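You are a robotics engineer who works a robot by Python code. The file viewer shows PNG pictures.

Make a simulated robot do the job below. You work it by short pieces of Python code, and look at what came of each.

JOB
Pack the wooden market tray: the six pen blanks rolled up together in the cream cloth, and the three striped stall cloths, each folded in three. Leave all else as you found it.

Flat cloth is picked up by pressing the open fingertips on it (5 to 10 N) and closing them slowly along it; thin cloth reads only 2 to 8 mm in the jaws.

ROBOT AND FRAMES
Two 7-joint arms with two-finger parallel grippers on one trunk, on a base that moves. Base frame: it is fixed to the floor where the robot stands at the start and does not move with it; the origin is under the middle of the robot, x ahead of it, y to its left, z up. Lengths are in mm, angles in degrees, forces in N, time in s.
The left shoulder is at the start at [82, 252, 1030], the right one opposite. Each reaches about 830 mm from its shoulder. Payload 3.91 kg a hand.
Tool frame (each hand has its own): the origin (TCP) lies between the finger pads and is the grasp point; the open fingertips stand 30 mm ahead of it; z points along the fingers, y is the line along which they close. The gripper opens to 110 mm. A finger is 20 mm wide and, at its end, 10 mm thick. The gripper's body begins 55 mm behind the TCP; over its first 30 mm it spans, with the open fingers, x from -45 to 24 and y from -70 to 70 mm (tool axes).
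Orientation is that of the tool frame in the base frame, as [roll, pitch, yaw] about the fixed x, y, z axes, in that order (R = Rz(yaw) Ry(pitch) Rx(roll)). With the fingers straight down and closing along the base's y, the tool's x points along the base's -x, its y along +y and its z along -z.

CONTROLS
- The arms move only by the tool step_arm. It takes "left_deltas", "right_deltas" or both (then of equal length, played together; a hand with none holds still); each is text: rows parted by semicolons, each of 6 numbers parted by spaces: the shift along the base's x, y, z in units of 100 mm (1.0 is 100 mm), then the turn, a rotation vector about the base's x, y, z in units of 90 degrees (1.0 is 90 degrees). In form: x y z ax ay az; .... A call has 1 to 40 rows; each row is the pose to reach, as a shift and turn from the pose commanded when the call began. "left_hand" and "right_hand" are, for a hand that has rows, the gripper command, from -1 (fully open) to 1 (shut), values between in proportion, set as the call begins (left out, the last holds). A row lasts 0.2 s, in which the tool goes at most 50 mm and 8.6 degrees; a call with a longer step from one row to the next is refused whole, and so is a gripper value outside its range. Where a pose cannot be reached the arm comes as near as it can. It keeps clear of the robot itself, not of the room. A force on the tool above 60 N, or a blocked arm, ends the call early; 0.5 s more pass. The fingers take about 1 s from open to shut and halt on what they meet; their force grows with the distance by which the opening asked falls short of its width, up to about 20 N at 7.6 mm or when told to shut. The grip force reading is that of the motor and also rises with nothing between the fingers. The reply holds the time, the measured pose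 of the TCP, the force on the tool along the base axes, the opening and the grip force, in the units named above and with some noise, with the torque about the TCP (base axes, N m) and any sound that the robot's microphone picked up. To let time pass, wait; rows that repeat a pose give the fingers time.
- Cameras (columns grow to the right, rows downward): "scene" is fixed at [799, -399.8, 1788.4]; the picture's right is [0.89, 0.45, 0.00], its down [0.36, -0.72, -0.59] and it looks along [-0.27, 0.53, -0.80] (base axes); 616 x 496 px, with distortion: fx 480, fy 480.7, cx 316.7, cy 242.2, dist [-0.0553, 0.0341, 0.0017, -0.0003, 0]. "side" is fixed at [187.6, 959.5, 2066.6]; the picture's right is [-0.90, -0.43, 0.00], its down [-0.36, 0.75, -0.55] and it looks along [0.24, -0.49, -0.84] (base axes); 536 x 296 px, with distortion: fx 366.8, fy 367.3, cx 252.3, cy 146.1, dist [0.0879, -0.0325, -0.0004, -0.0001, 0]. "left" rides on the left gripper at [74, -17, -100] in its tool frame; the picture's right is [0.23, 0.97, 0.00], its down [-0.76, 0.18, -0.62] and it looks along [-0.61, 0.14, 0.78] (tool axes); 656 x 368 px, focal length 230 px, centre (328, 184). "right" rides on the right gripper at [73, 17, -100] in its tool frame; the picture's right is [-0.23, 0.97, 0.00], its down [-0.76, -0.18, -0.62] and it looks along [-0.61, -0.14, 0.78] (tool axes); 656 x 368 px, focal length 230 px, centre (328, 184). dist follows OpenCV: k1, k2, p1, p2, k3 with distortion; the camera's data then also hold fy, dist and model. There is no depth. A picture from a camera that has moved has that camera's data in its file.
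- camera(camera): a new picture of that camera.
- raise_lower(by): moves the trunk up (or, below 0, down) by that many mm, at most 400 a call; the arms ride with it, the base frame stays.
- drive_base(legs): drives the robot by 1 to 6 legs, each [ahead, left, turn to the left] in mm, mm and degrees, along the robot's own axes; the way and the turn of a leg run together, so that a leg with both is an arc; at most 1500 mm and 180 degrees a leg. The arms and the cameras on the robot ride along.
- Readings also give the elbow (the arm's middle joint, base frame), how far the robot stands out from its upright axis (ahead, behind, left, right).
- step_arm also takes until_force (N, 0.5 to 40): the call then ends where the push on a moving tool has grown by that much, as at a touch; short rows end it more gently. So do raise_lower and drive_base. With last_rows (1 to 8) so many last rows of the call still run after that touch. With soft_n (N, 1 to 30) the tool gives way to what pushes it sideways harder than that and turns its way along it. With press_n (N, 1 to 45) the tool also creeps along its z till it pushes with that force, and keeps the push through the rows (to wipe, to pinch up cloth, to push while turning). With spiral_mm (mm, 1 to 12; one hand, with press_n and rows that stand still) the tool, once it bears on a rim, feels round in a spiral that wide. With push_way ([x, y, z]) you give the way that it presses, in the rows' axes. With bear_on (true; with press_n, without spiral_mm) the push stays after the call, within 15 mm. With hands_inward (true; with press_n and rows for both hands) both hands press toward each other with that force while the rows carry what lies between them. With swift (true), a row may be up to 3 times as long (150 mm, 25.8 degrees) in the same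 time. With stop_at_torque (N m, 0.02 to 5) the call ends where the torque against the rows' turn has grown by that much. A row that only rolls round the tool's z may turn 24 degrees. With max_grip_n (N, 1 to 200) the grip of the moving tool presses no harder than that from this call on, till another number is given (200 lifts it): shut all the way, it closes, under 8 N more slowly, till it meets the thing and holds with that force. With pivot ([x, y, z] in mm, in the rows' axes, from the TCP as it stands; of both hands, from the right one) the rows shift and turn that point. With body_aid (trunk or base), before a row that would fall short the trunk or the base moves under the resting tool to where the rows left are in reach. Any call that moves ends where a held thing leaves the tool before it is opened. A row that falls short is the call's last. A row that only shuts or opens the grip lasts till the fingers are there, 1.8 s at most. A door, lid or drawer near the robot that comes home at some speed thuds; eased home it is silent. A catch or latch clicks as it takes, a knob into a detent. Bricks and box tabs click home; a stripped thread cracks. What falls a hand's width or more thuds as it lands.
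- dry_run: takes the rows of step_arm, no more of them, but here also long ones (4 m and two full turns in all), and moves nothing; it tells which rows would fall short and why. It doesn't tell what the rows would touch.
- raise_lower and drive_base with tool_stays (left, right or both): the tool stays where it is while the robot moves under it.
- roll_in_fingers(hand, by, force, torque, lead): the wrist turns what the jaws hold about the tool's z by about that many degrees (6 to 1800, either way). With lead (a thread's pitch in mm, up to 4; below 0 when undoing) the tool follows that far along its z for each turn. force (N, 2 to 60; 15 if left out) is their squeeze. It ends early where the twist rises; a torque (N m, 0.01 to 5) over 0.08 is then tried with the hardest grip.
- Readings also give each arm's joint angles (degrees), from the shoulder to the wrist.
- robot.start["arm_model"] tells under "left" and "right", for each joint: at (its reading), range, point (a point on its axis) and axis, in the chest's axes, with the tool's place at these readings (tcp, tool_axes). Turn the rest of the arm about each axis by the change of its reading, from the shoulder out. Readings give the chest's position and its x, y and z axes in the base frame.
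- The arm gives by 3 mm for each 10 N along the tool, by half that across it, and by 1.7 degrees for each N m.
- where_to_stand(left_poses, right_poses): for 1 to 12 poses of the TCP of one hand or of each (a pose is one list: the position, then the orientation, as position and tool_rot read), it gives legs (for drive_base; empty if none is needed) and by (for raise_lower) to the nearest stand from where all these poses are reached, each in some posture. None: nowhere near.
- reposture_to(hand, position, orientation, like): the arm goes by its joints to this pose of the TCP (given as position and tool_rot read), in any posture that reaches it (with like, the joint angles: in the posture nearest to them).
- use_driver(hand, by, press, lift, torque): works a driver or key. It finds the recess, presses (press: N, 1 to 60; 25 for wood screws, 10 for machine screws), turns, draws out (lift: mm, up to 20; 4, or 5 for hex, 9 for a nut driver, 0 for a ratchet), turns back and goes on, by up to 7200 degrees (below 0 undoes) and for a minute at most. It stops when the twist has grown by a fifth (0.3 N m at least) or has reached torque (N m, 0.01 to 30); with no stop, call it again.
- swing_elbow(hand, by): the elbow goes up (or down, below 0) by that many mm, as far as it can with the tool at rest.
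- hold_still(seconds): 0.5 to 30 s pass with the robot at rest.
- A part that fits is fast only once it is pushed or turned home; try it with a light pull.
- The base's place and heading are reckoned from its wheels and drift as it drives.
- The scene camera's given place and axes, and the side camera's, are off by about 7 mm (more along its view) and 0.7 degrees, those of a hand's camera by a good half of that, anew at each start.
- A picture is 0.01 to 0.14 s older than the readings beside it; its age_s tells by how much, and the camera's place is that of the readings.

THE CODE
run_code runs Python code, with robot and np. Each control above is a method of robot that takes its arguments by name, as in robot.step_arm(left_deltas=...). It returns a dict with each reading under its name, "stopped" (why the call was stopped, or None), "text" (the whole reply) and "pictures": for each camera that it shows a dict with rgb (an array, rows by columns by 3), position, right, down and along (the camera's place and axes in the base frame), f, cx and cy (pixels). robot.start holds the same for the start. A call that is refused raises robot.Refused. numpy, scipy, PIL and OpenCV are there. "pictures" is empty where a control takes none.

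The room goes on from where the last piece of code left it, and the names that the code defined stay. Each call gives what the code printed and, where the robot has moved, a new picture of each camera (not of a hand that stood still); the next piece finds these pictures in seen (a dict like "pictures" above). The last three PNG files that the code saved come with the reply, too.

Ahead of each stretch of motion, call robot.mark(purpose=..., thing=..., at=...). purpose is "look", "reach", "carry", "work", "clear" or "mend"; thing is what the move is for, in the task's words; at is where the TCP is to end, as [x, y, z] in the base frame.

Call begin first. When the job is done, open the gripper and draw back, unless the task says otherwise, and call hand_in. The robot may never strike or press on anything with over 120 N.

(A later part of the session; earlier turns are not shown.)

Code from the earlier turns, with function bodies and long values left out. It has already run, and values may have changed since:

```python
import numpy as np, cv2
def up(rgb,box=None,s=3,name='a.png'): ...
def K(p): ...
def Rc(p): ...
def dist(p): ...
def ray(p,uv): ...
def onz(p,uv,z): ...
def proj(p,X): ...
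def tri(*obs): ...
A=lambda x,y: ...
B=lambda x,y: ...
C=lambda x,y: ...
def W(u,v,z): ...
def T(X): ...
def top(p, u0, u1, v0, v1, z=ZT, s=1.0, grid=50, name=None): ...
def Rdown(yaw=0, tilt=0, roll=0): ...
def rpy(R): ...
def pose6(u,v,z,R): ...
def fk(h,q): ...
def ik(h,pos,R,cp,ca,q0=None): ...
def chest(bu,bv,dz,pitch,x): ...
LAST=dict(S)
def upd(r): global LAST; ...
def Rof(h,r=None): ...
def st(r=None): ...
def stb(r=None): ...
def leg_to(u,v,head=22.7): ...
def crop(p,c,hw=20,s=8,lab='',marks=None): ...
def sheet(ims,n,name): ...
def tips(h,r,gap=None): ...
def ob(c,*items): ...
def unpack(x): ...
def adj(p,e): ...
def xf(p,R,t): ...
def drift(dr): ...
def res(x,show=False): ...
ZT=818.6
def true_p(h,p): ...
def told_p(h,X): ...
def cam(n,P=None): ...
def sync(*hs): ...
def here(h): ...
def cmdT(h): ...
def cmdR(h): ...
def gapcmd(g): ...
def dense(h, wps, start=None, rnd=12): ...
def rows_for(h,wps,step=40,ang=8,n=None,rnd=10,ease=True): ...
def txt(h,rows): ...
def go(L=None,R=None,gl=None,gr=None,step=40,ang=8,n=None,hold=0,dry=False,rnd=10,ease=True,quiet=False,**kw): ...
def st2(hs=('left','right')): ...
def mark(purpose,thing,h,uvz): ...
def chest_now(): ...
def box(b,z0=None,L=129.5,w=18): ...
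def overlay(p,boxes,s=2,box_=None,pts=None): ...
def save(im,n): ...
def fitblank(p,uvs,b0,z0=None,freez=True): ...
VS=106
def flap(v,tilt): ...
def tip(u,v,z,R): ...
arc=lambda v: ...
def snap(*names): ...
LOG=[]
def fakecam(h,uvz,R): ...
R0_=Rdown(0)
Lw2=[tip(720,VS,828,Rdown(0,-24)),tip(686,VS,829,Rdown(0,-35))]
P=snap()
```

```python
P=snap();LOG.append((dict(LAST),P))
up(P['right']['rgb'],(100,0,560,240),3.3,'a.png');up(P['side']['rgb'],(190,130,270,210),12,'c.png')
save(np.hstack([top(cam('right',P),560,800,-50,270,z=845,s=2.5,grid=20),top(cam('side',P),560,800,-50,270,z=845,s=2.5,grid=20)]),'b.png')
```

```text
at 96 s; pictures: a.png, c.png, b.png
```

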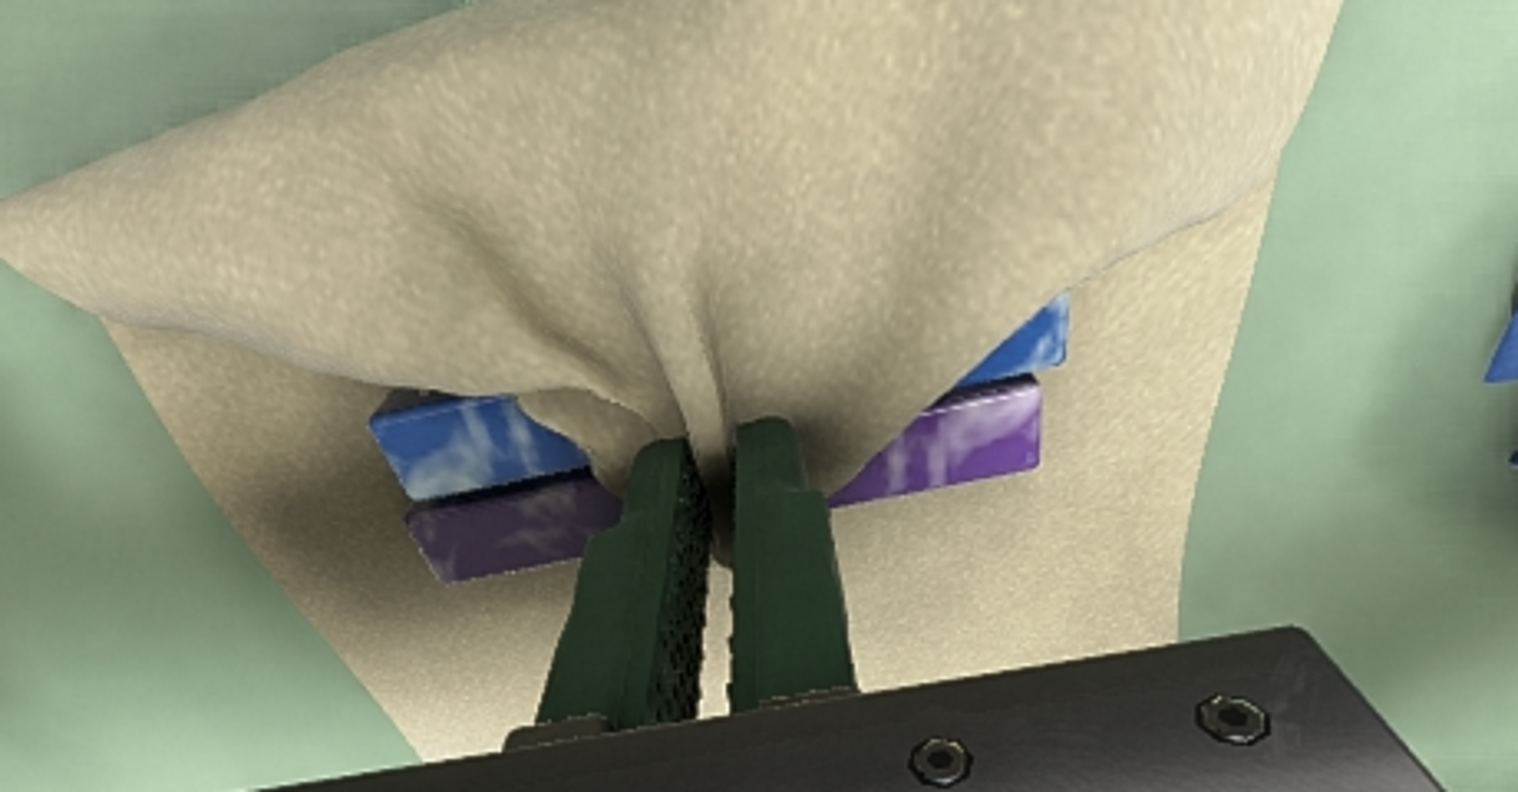

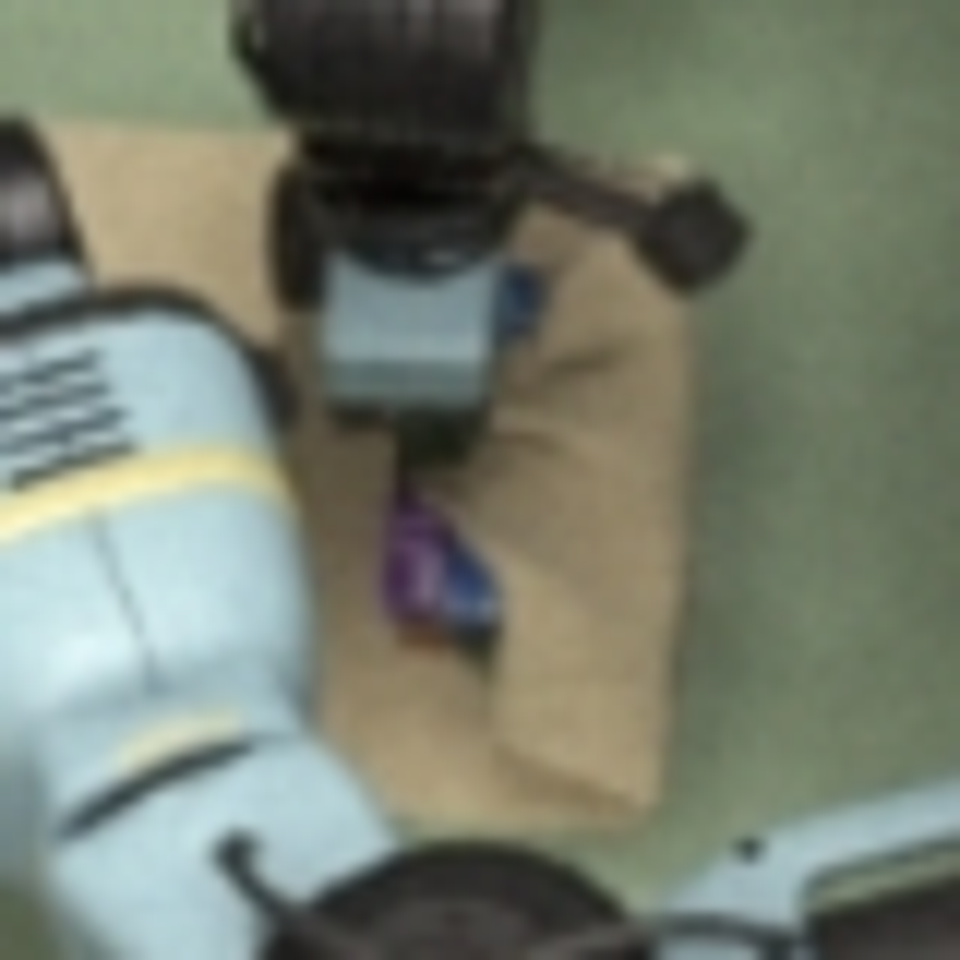

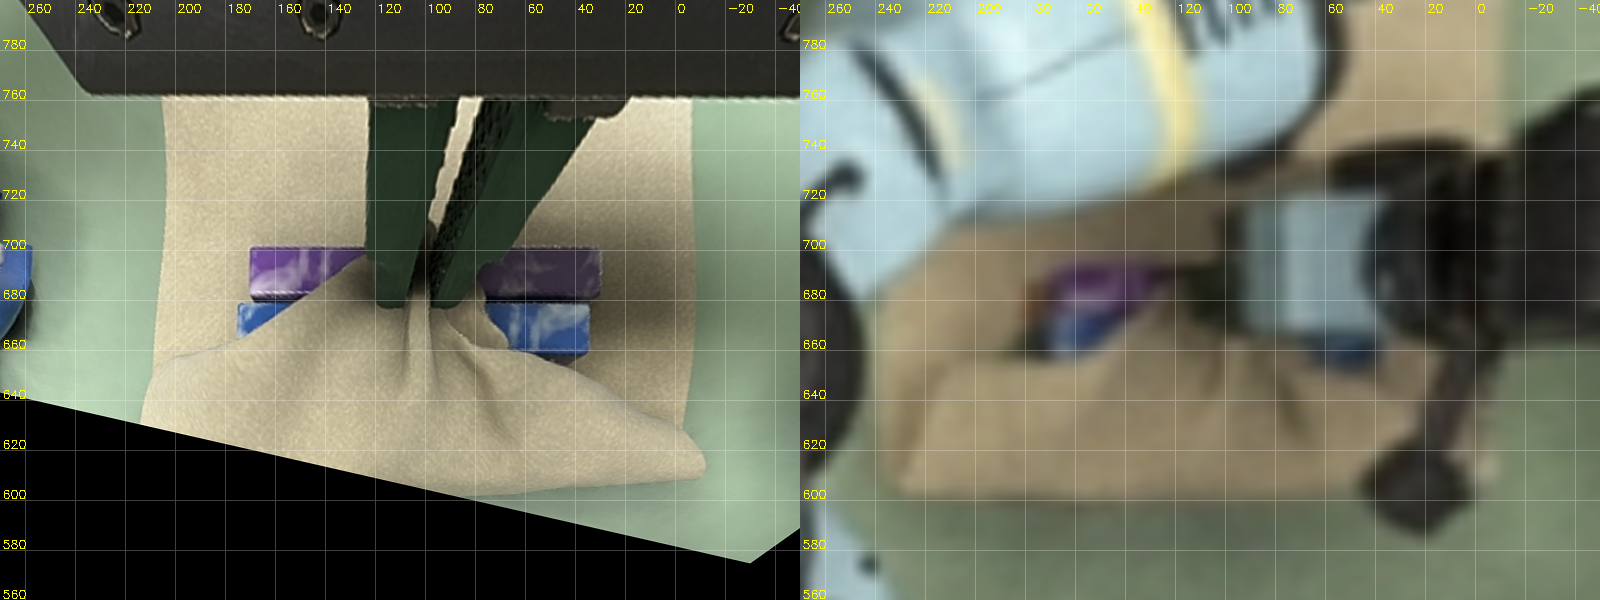

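```python
save(np.hstack([top(cam('left',P),780,910,-50,270,z=ZT+1,s=2.5,grid=10),top(cam('scene',P),780,910,-50,270,z=ZT+1,s=2.5,grid=10)]),'b.png')
Rp=Rdown(0,10)
def f2(v): return [tip(846,v,860,Rp),tip(848,v,824,Rp),tip(835,v,865,Rdown(0,10)),tip(790,v,920,Rdown(0,14)),tip(720,v,940,Rdown(0,22)),tip(650,v,910,Rdown(0,30)),tip(598,v,848,Rdown(0,38))]
go(L=f2(188),R=f2(20),dry=True)
```

```text
dry 16 every row is in reach
at 96 s; pictures: scene, side, b.png
```

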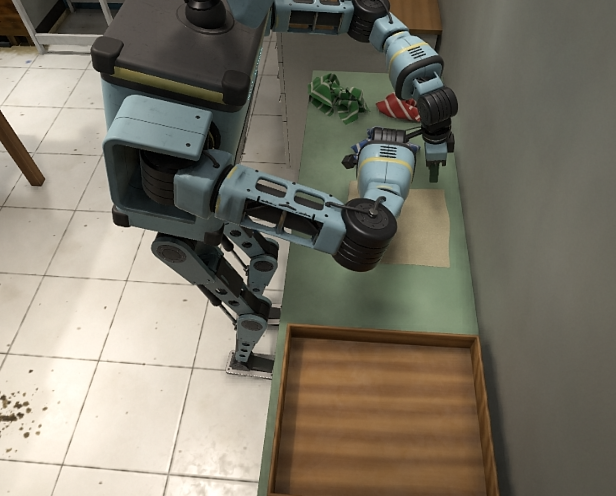

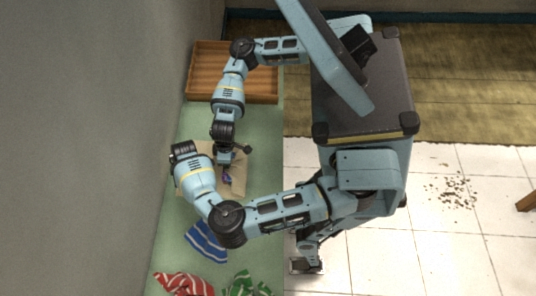

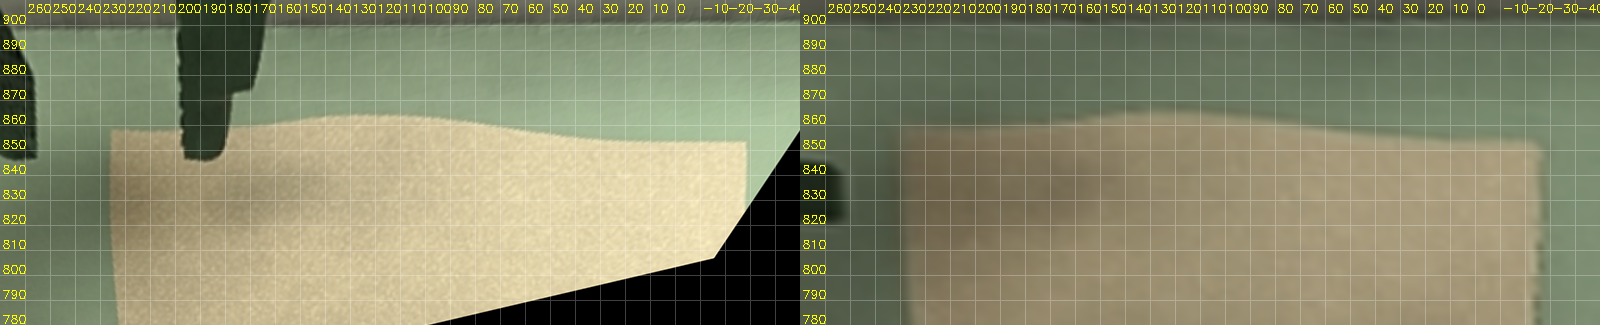

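```python
mark('clear','cream cloth','right',(682,VS,900))
go(R=[tip(682,VS,866,R0_)],gr=36,n=2,quiet=True)
mark('reach','cream cloth','right',(843,3,851))
go(L=[tip(845,198,865,Rp),tip(853,196,850,Rp),tip(853,196,826,Rp)],R=[tip(690,100,885,R0_),tip(800,20,885,Rdown(0,8)),tip(846,3,855,Rp),tip(848,3,828,Rp)],step=45,quiet=True)
r=go(L=[],R=[],n=3,press_n=6);LOG.append((dict(LAST),r['pictures']))
a=cmdT('left');b=cmdT('right')
go(L=[(a+[0,-14,0],None)],R=[(b+[0,14,0],None)],n=4,hold=2,ease=False,gl=0,gr=0,press_n=6,max_grip_n=20)
mark('work','cream cloth','right',(780,17,945))
w=lambda v,du:[tip(838+du,v,860,Rp),tip(815+du,v,895,Rdown(0,12)),tip(785+du,v,920,Rdown(0,14))]
go(L=w(184,3),R=w(16,0),step=35)
```

```text
t 99.3 stopped None ["left joints allow a turn about the tool's z of: [230.0, -120.0]", "right joints allow a turn about the tool's z of: [120.0, -230.0]"]
  left [848.6 196.1 852.2] F [-0.9  0.4  7.4] gap 35.9 gf 0.1 q [ 90  13 -98  63  73 -67  56]
  right [842.8   3.4 854.3] F [0.  0.1 6.6] gap 36.3 gf 0.1 q [  90   18 -100   70   72  -66   56]
t 100.7 stopped None ["left joints allow a turn about the tool's z of: [230.0, -120.0]", "right joints allow a turn about the tool's z of: [120.0, -230.0]"]
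  left [849.1 182.4 852. ] F [-0.2  1.7  6.9] gap 8.2 gf 6.3 q [ 90  11 -98  62  72 -68  57]
  right [843.2  16.  853.9] F [-0.1 -1.4  5.8] gap 1.9 gf 19.7 q [ 90  17 -99  68  72 -66  57]
t 102.3 stopped None ["left joints allow a turn about the tool's z of: [250.0, -100.0]", "right joints allow a turn about the tool's z of: [140.0, -250.0]"]
  left [780.1 183.5 947.5] F [0.2 0.4 0.2] gap 8.2 gf 6.6 q [ 98  22 -97  94  70 -77  76]
  right [778.   16.5 947.1] F [-0.1 -0.1  0.1] gap 1.9 gf 19.9 q [ 98  27 -98  98  69 -76  74]
at 102 s; pictures: scene, right, left, side
```

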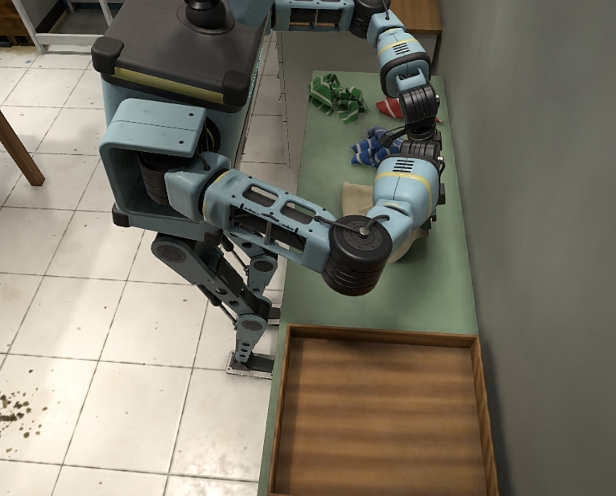

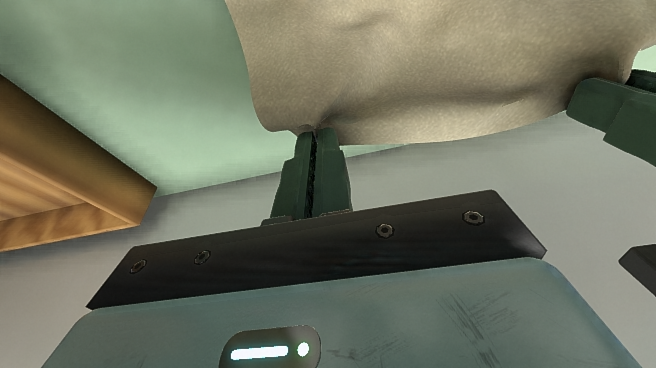

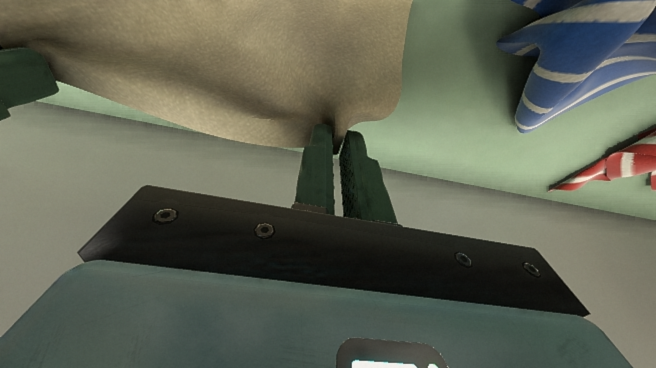

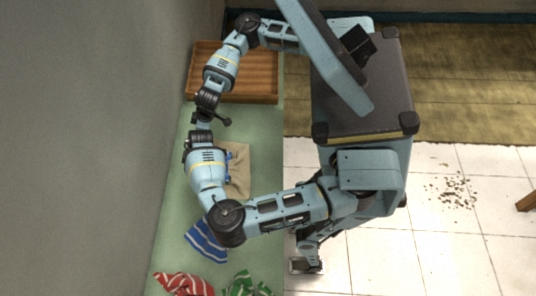

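```python
P=dict(seen);LOG.append((dict(LAST),P))
up(P['side']['rgb'],(190,130,270,210),12,'c.png')
save(np.hstack([top(cam('side',P),560,800,-50,270,z=850,s=2.5,grid=20),top(cam('scene',P),560,800,-50,270,z=850,s=2.5,grid=20)]),'b.png')
```

```text
at 102 s; pictures: c.png, b.png
```

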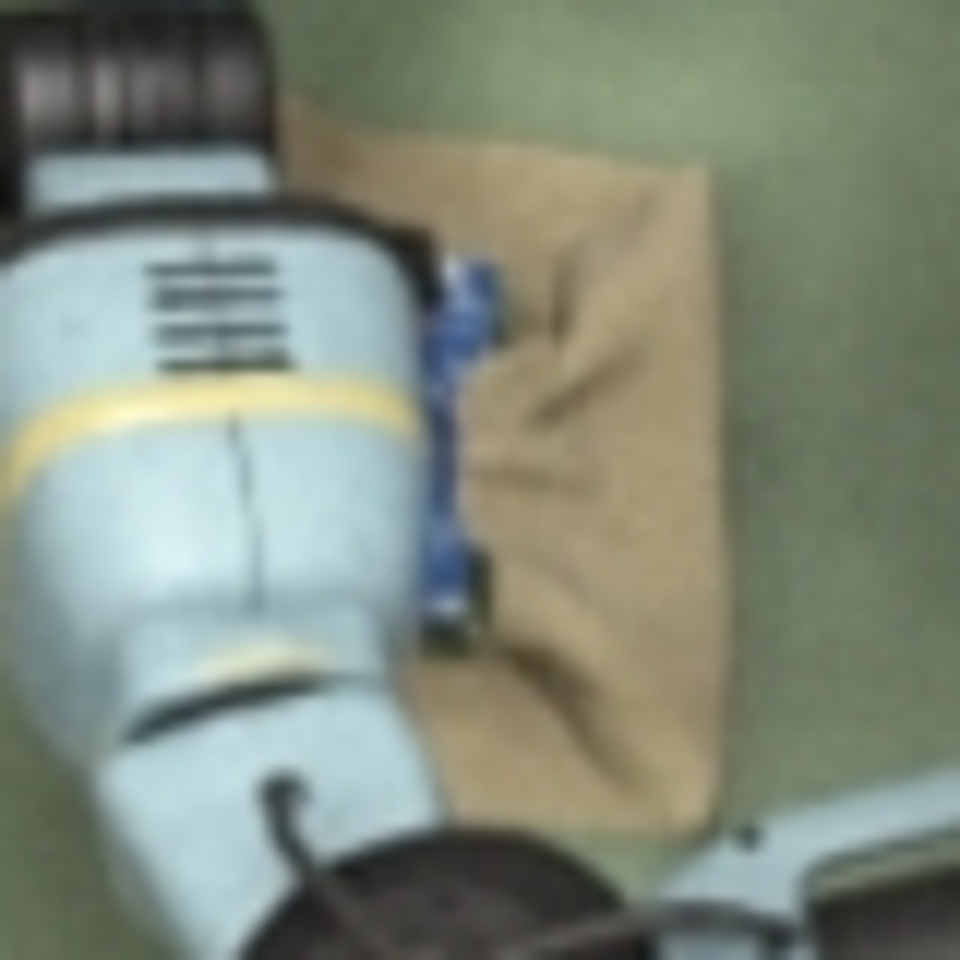

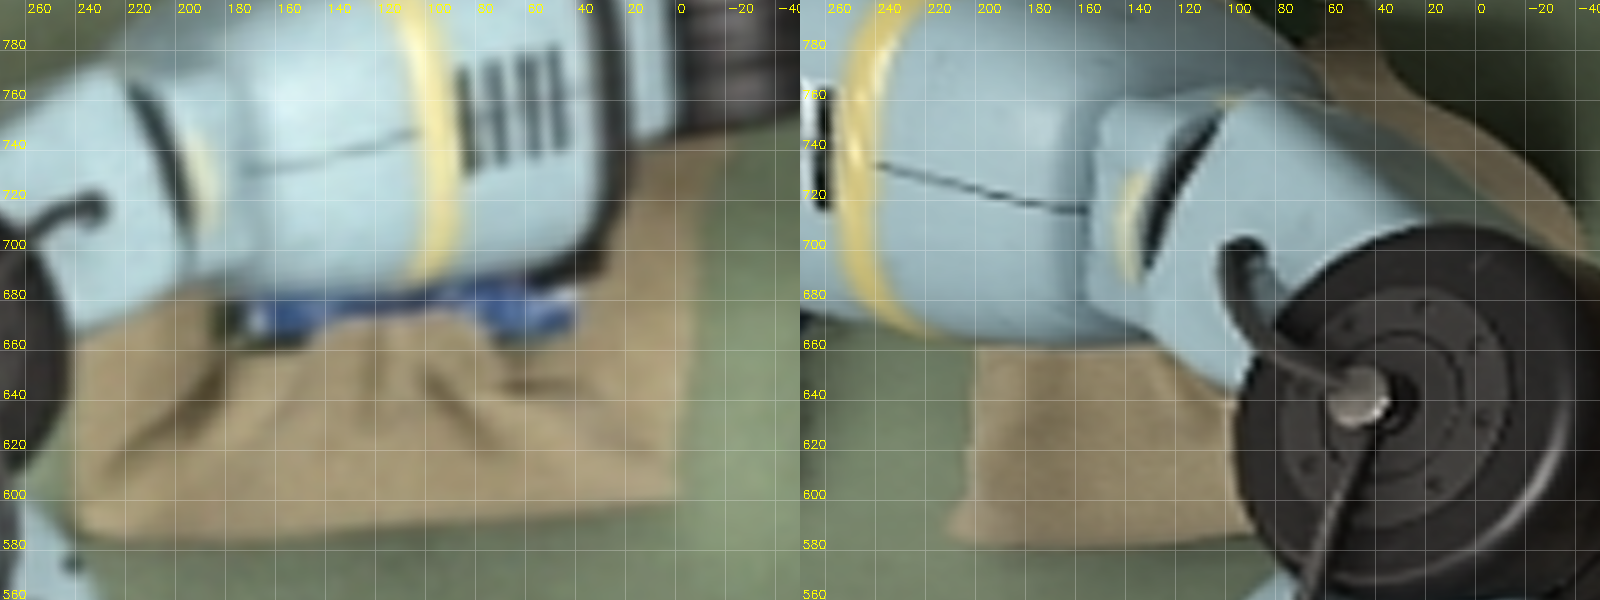

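```python
mark('work','cream cloth','right',(600,17,890))
w=lambda v,du:[tip(745+du,v,940,Rdown(0,18)),tip(700+du,v,943,Rdown(0,24)),tip(655+du,v,922,Rdown(0,30)),tip(625+du,v,890,Rdown(0,35)),tip(612+du,v,865,Rdown(0,38))]
go(L=w(185,2),R=w(16,0),step=30)
```

```text
t 104.7 stopped None ["left joints allow a turn about the tool's z of: [330.0, -130.0]", "right joints allow a turn about the tool's z of: [140.0, -330.0]"]
  left [595.  184.  886.6] F [ 0.4 -0.2  0.6] gap 8.2 gf 6.3 q [  88   20 -117  131   23  -97  121]
  right [593.3  16.9 886.9] F [0.3 0.5 0.3] gap 1.9 gf 20.0 q [  86   27 -118  135   18  -96  118]
at 105 s; pictures: scene, right, left, side
```

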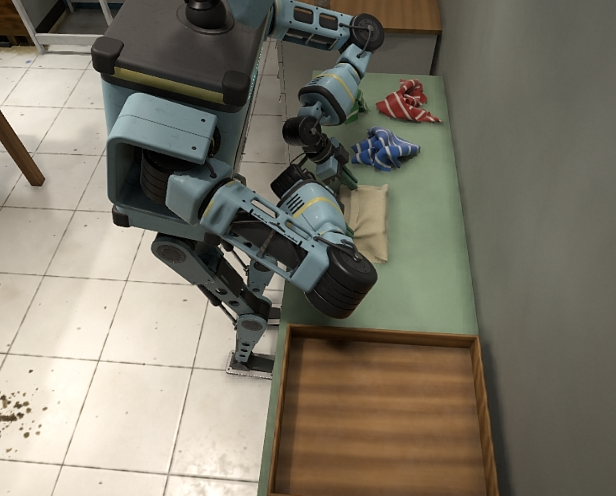

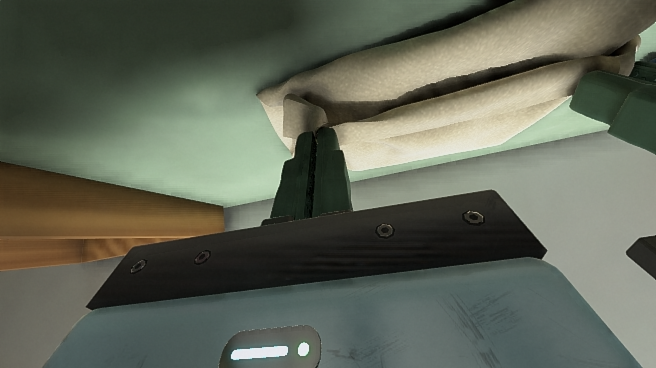

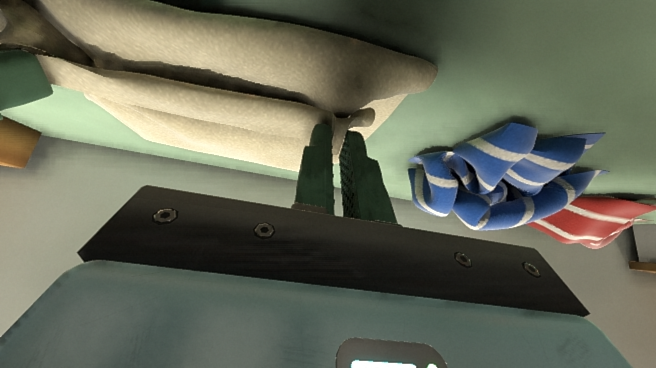

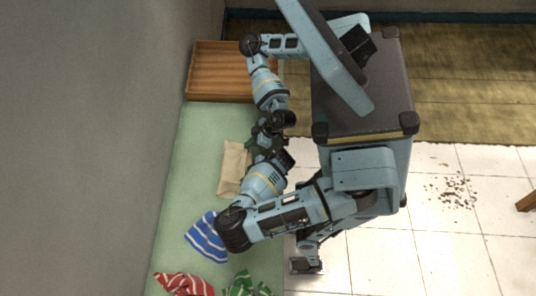

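```python
P=snap();LOG.append((dict(LAST),P))
up(P['side']['rgb'],(195,130,275,210),12,'c.png')
save(np.hstack([top(cam('side',P),540,780,-50,270,z=850,s=2.5,grid=20),top(cam('scene',P),540,780,-50,270,z=850,s=2.5,grid=20)]),'b.png')
save(cv2.resize(np.vstack([P['left']['rgb'][:240],P['right']['rgb'][:240]]),None,fx=2,fy=2),'a.png')
```

```text
at 105 s; pictures: c.png, b.png, a.png
```

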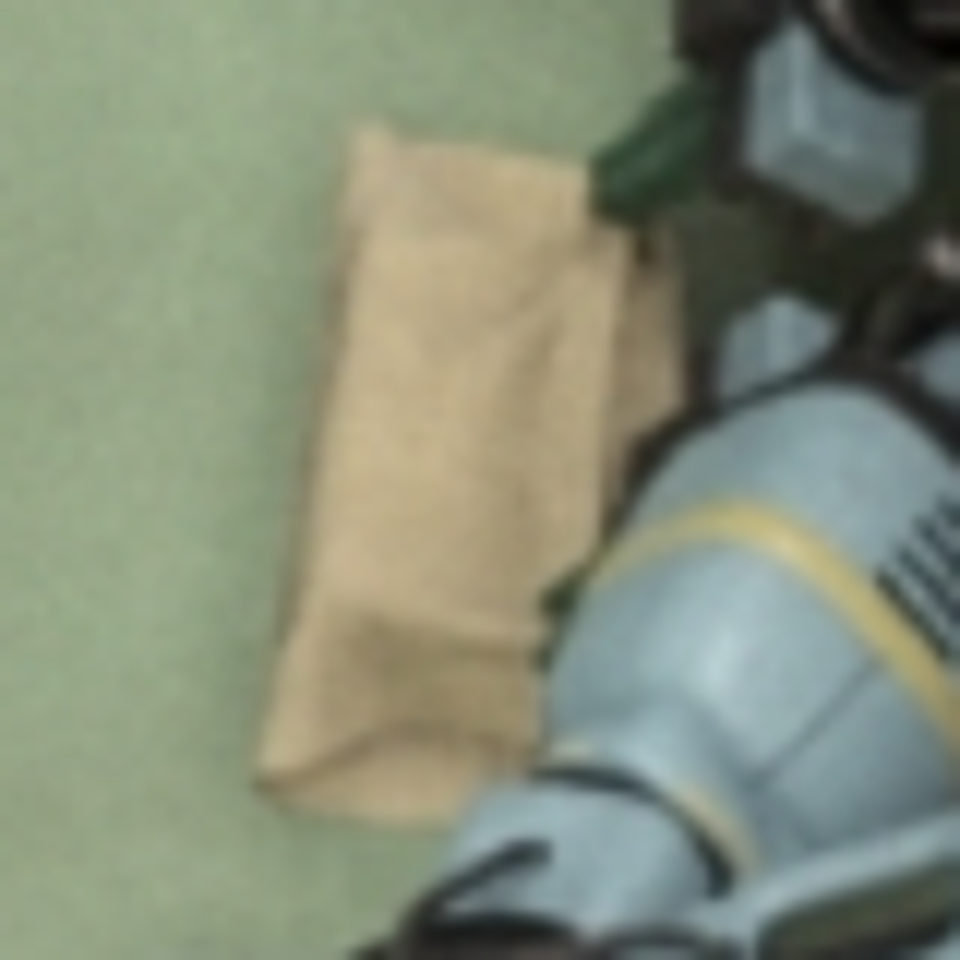

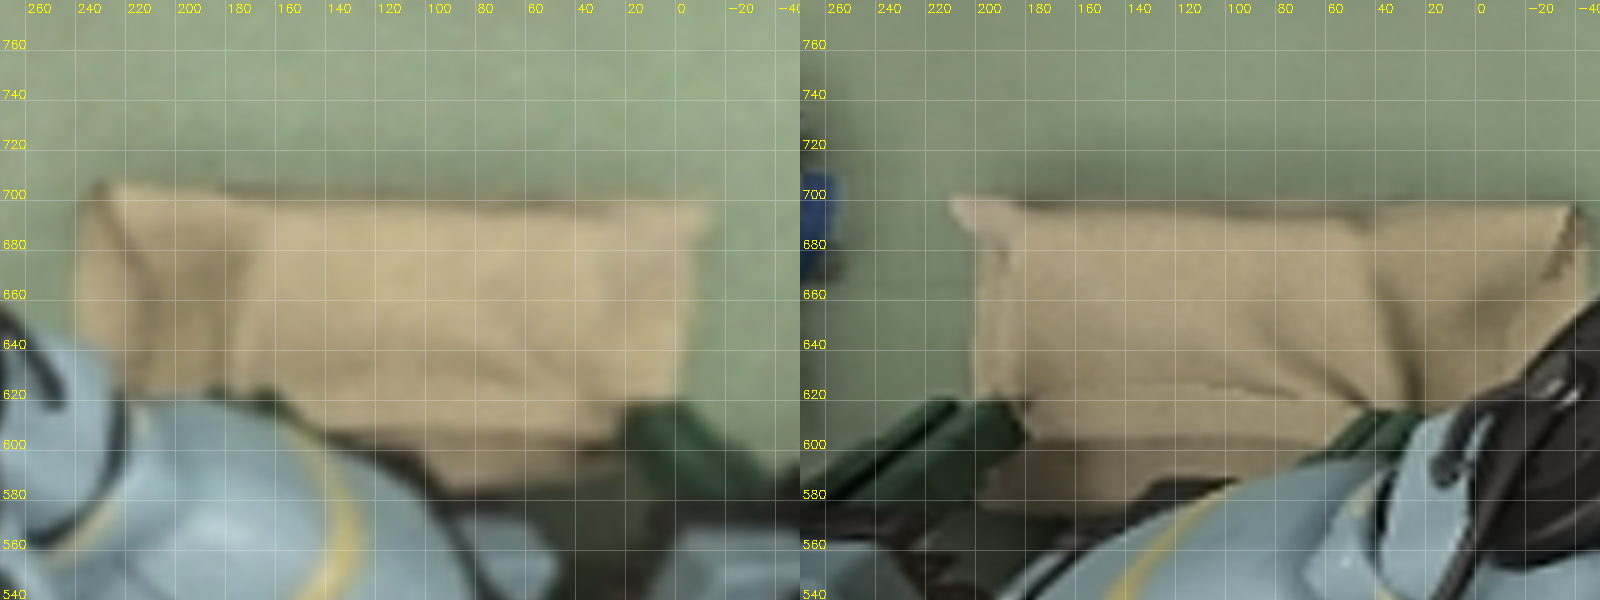

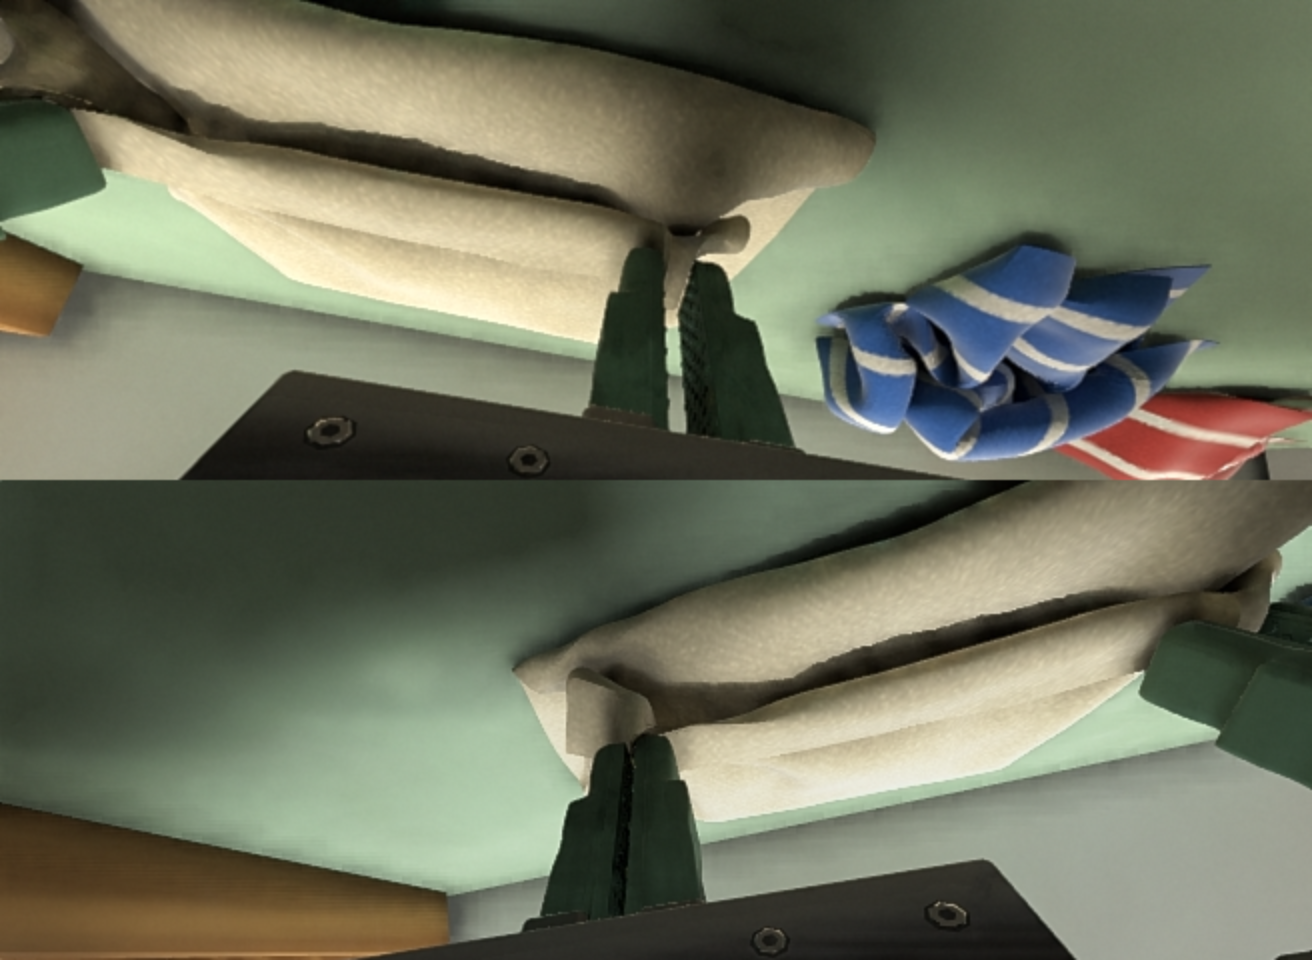

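```python
mark('work','cream cloth','right',(562,17,890))
w=lambda v,du:[tip(574+du,v,863,Rdown(0,30))]
r=go(L=w(186,-2),R=w(15,0),step=8,dry=True)
if 'every row' in r['text']: go(L=w(186,-2),R=w(15,0),step=8)
P=snap();LOG.append((dict(LAST),P))
save(np.hstack([top(cam('side',P),520,740,-50,270,z=850,s=2.5,grid=20),top(cam('scene',P),520,740,-50,270,z=850,s=2.5,grid=20)]),'b.png')
```

```text
dry 6 every row is in reach
t 106.3 stopped None ["left joints allow a turn about the tool's z of: [160.0, -130.0]", "right joints allow a turn about the tool's z of: [130.0, -330.0]"]
  left [556.7 185.9 887.2] F [ 0.4 -1.4  0.3] gap 8.2 gf 6.3 q [  86   20 -114  136   30  -98  122]
  right [559.   16.1 886.4] F [-0.1  1.   0.1] gap 1.9 gf 20.5 q [  85   27 -116  139   25  -96  118]
at 108 s; pictures: scene, right, left, side, b.png
```

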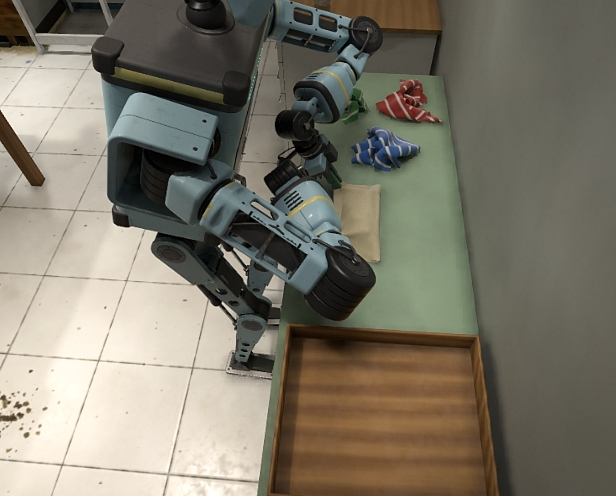

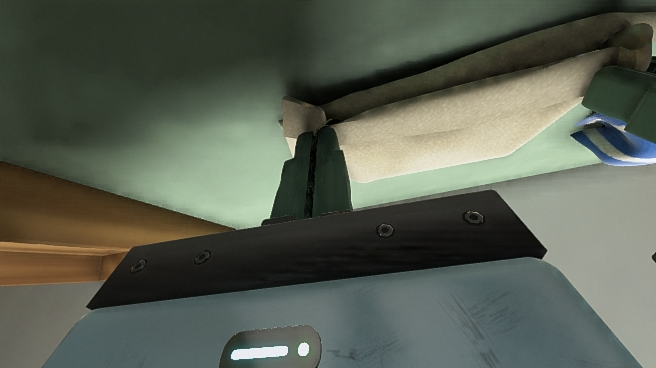

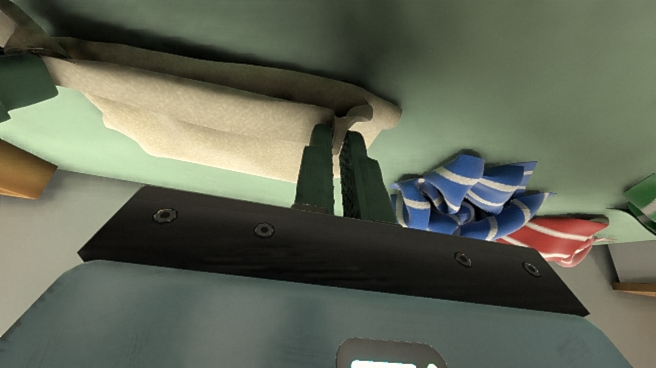

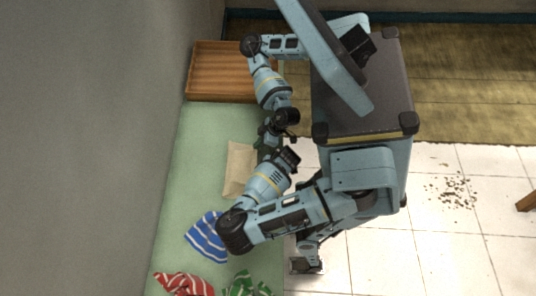

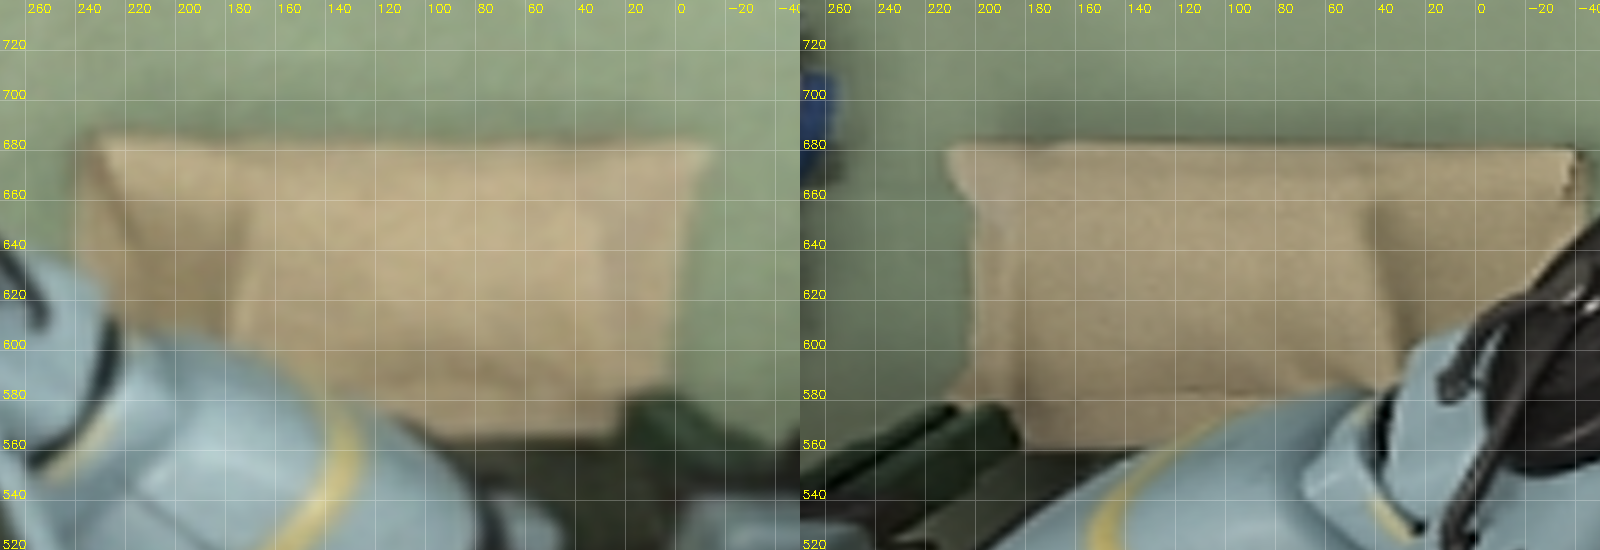

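```python
Pp=LOG[-2][1]
save(np.vstack([np.hstack([top(cam(h,Q),530,650,-50,270,z=826,s=2.5,grid=20) for h in('left','right')]) for Q in(Pp,P)]),'a.png')
up(P['scene']['rgb'],(320,170,400,275),10,'b.png');up(P['side']['rgb'],(205,130,275,210),12,'c.png')
```

```text
at 108 s; pictures: a.png, b.png, c.png
```

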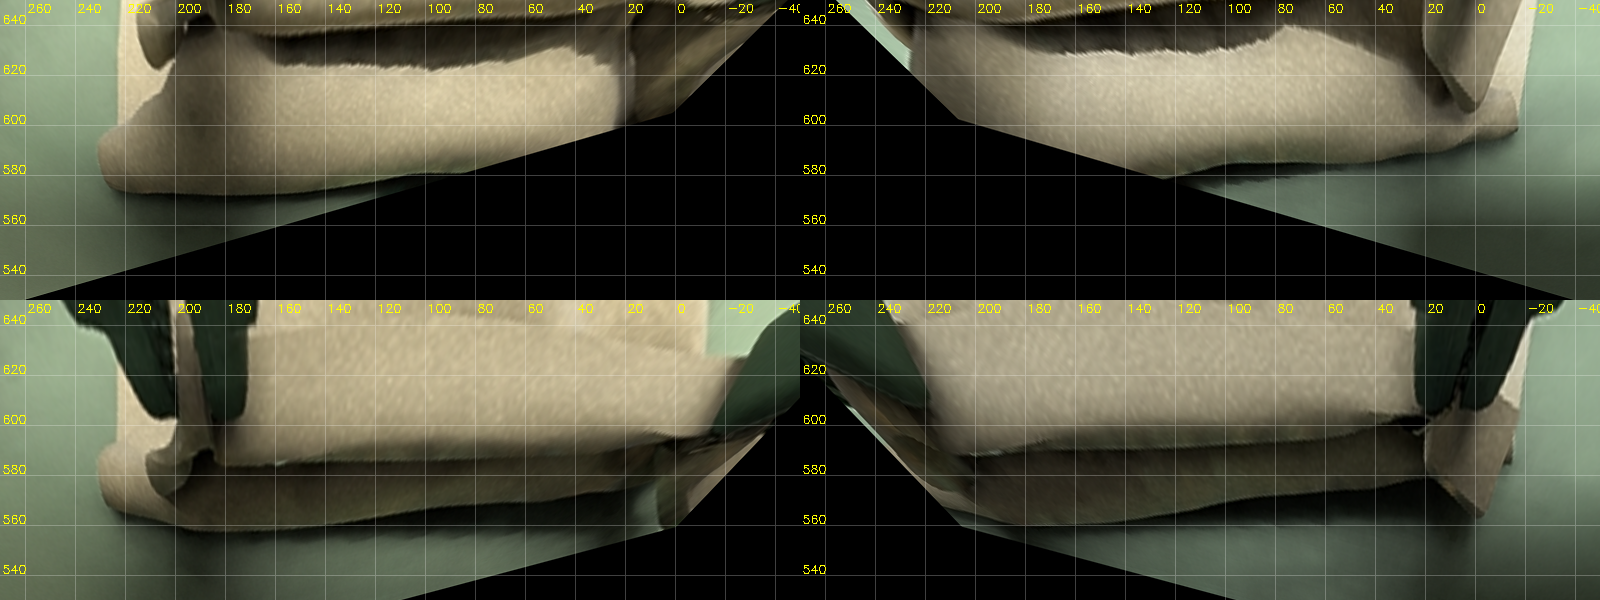

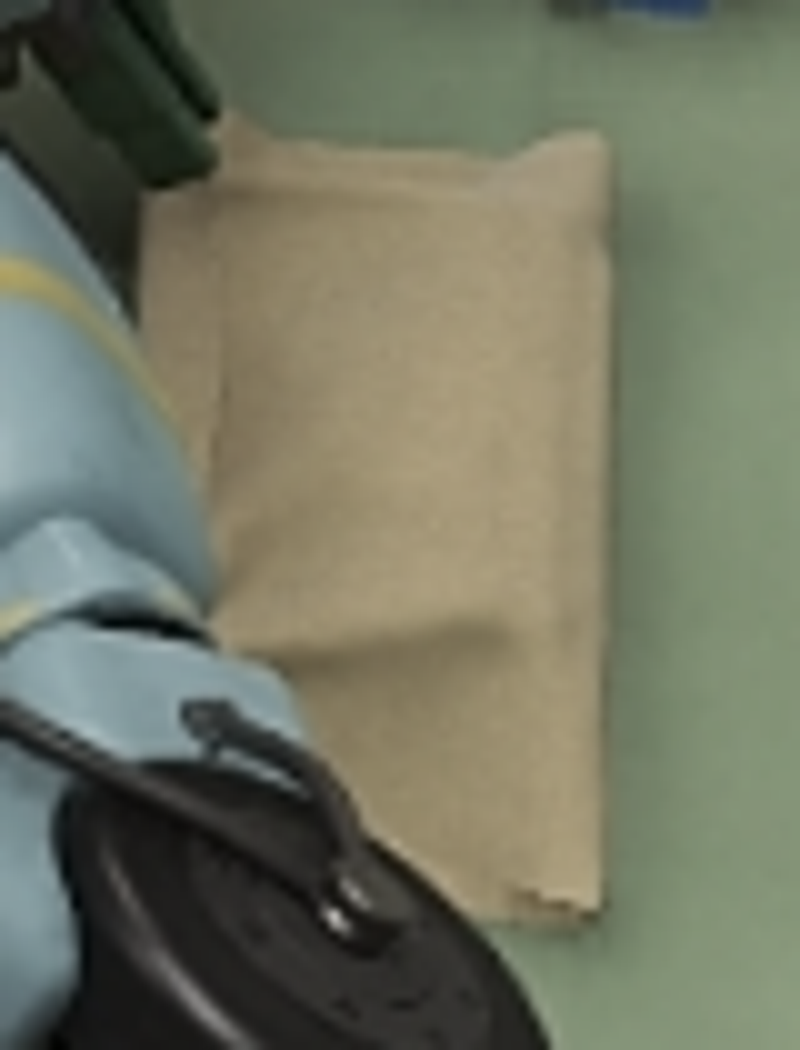

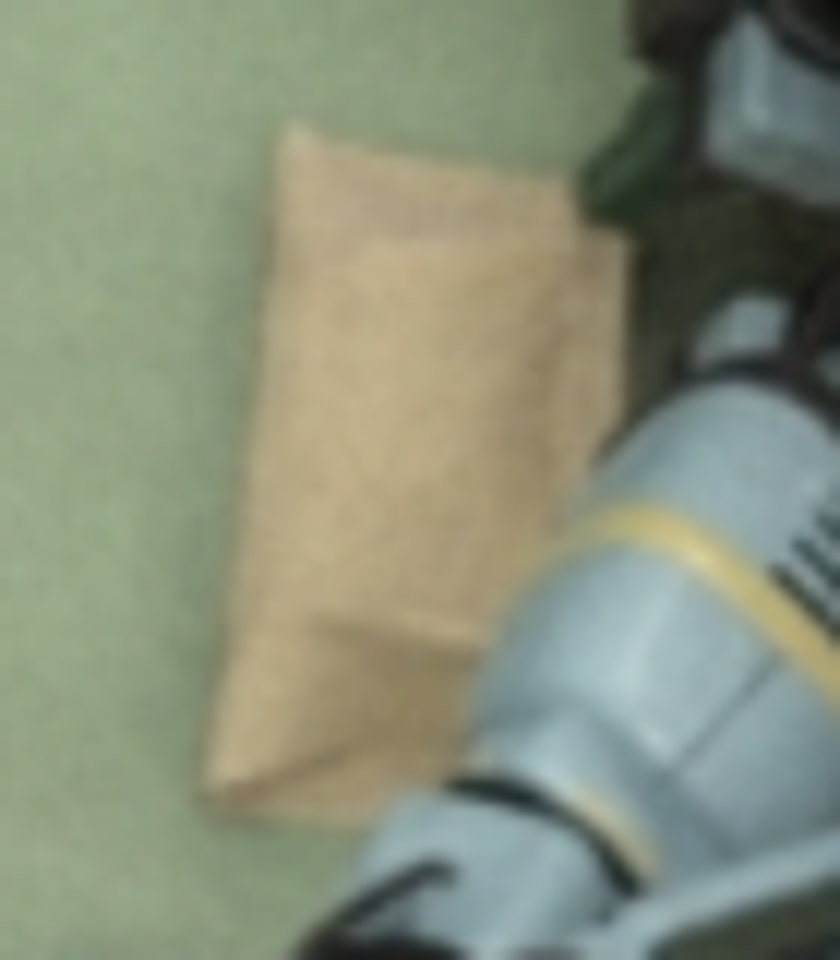

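```python
mark('mend','cream cloth','right',(735,17,975))
w=lambda v,du:[tip(600+du,v,900,Rdown(0,24)),tip(645+du,v,940,Rdown(0,12)),tip(690+du,v,952,Rdown(0,0)),tip(725+du,v,942,Rdown(0,-12))]
r=go(L=w(184,0),R=w(16,0),step=30,dry=True)
if 'every row' in r['text']: go(L=w(184,0),R=w(16,0),step=30)
```

```text
dry 9 every row is in reach
t 110.1 stopped None ["left joints allow a turn about the tool's z of: [230.0, -100.0]", "right joints allow a turn about the tool's z of: [110.0, -230.0]"]
  left [730.7 183.1 968.9] F [ 0.4  0.3 -0.1] gap 8.2 gf 6.2 q [ 96  20 -89  86  93 -92  66]
  right [730.9  17.3 968.7] F [0.4 0.2 0. ] gap 1.9 gf 19.7 q [ 97  25 -92  89  94 -90  64]
at 110 s; pictures: scene, right, left, side
```

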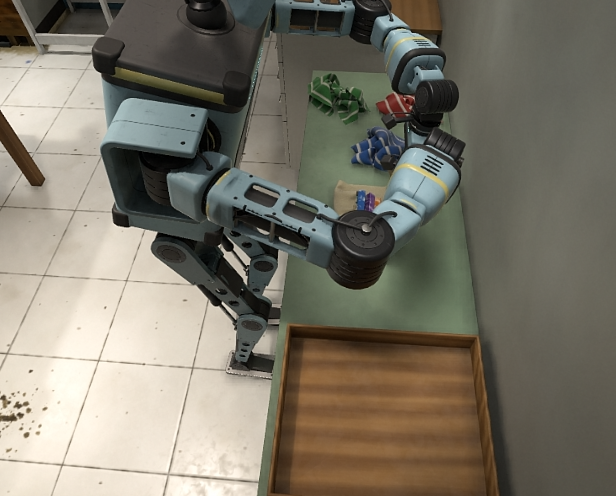

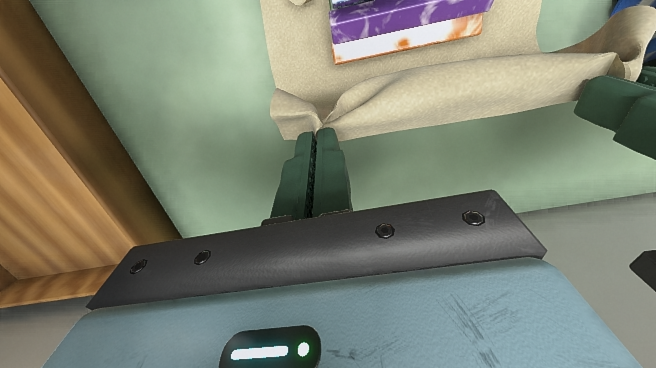

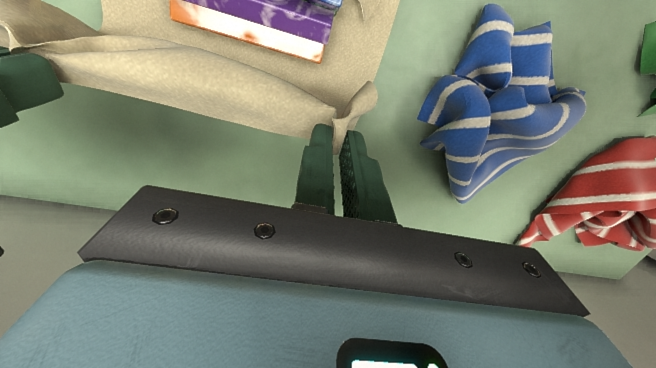

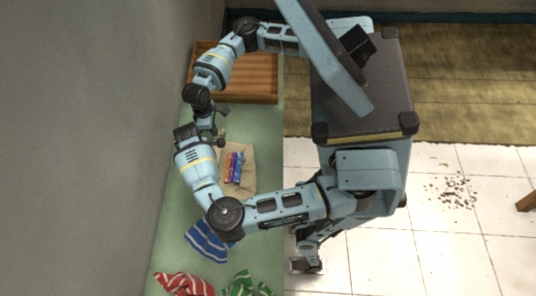

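```python
P=snap();LOG.append((dict(LAST),P))
save(np.hstack([top(cam('side',P),520,740,-50,270,z=845,s=2.5,grid=20),top(cam('scene',P),520,740,-50,270,z=845,s=2.5,grid=20)]),'a.png')
save(np.hstack([top(cam('left',P),600,740,-50,270,z=839,s=2.5,grid=20),top(cam('right',P),600,740,-50,270,z=839,s=2.5,grid=20)]),'b.png')
up(P['side']['rgb'],(205,130,275,210),12,'c.png')
```

```text
at 112 s; pictures: a.png, b.png, c.png
```

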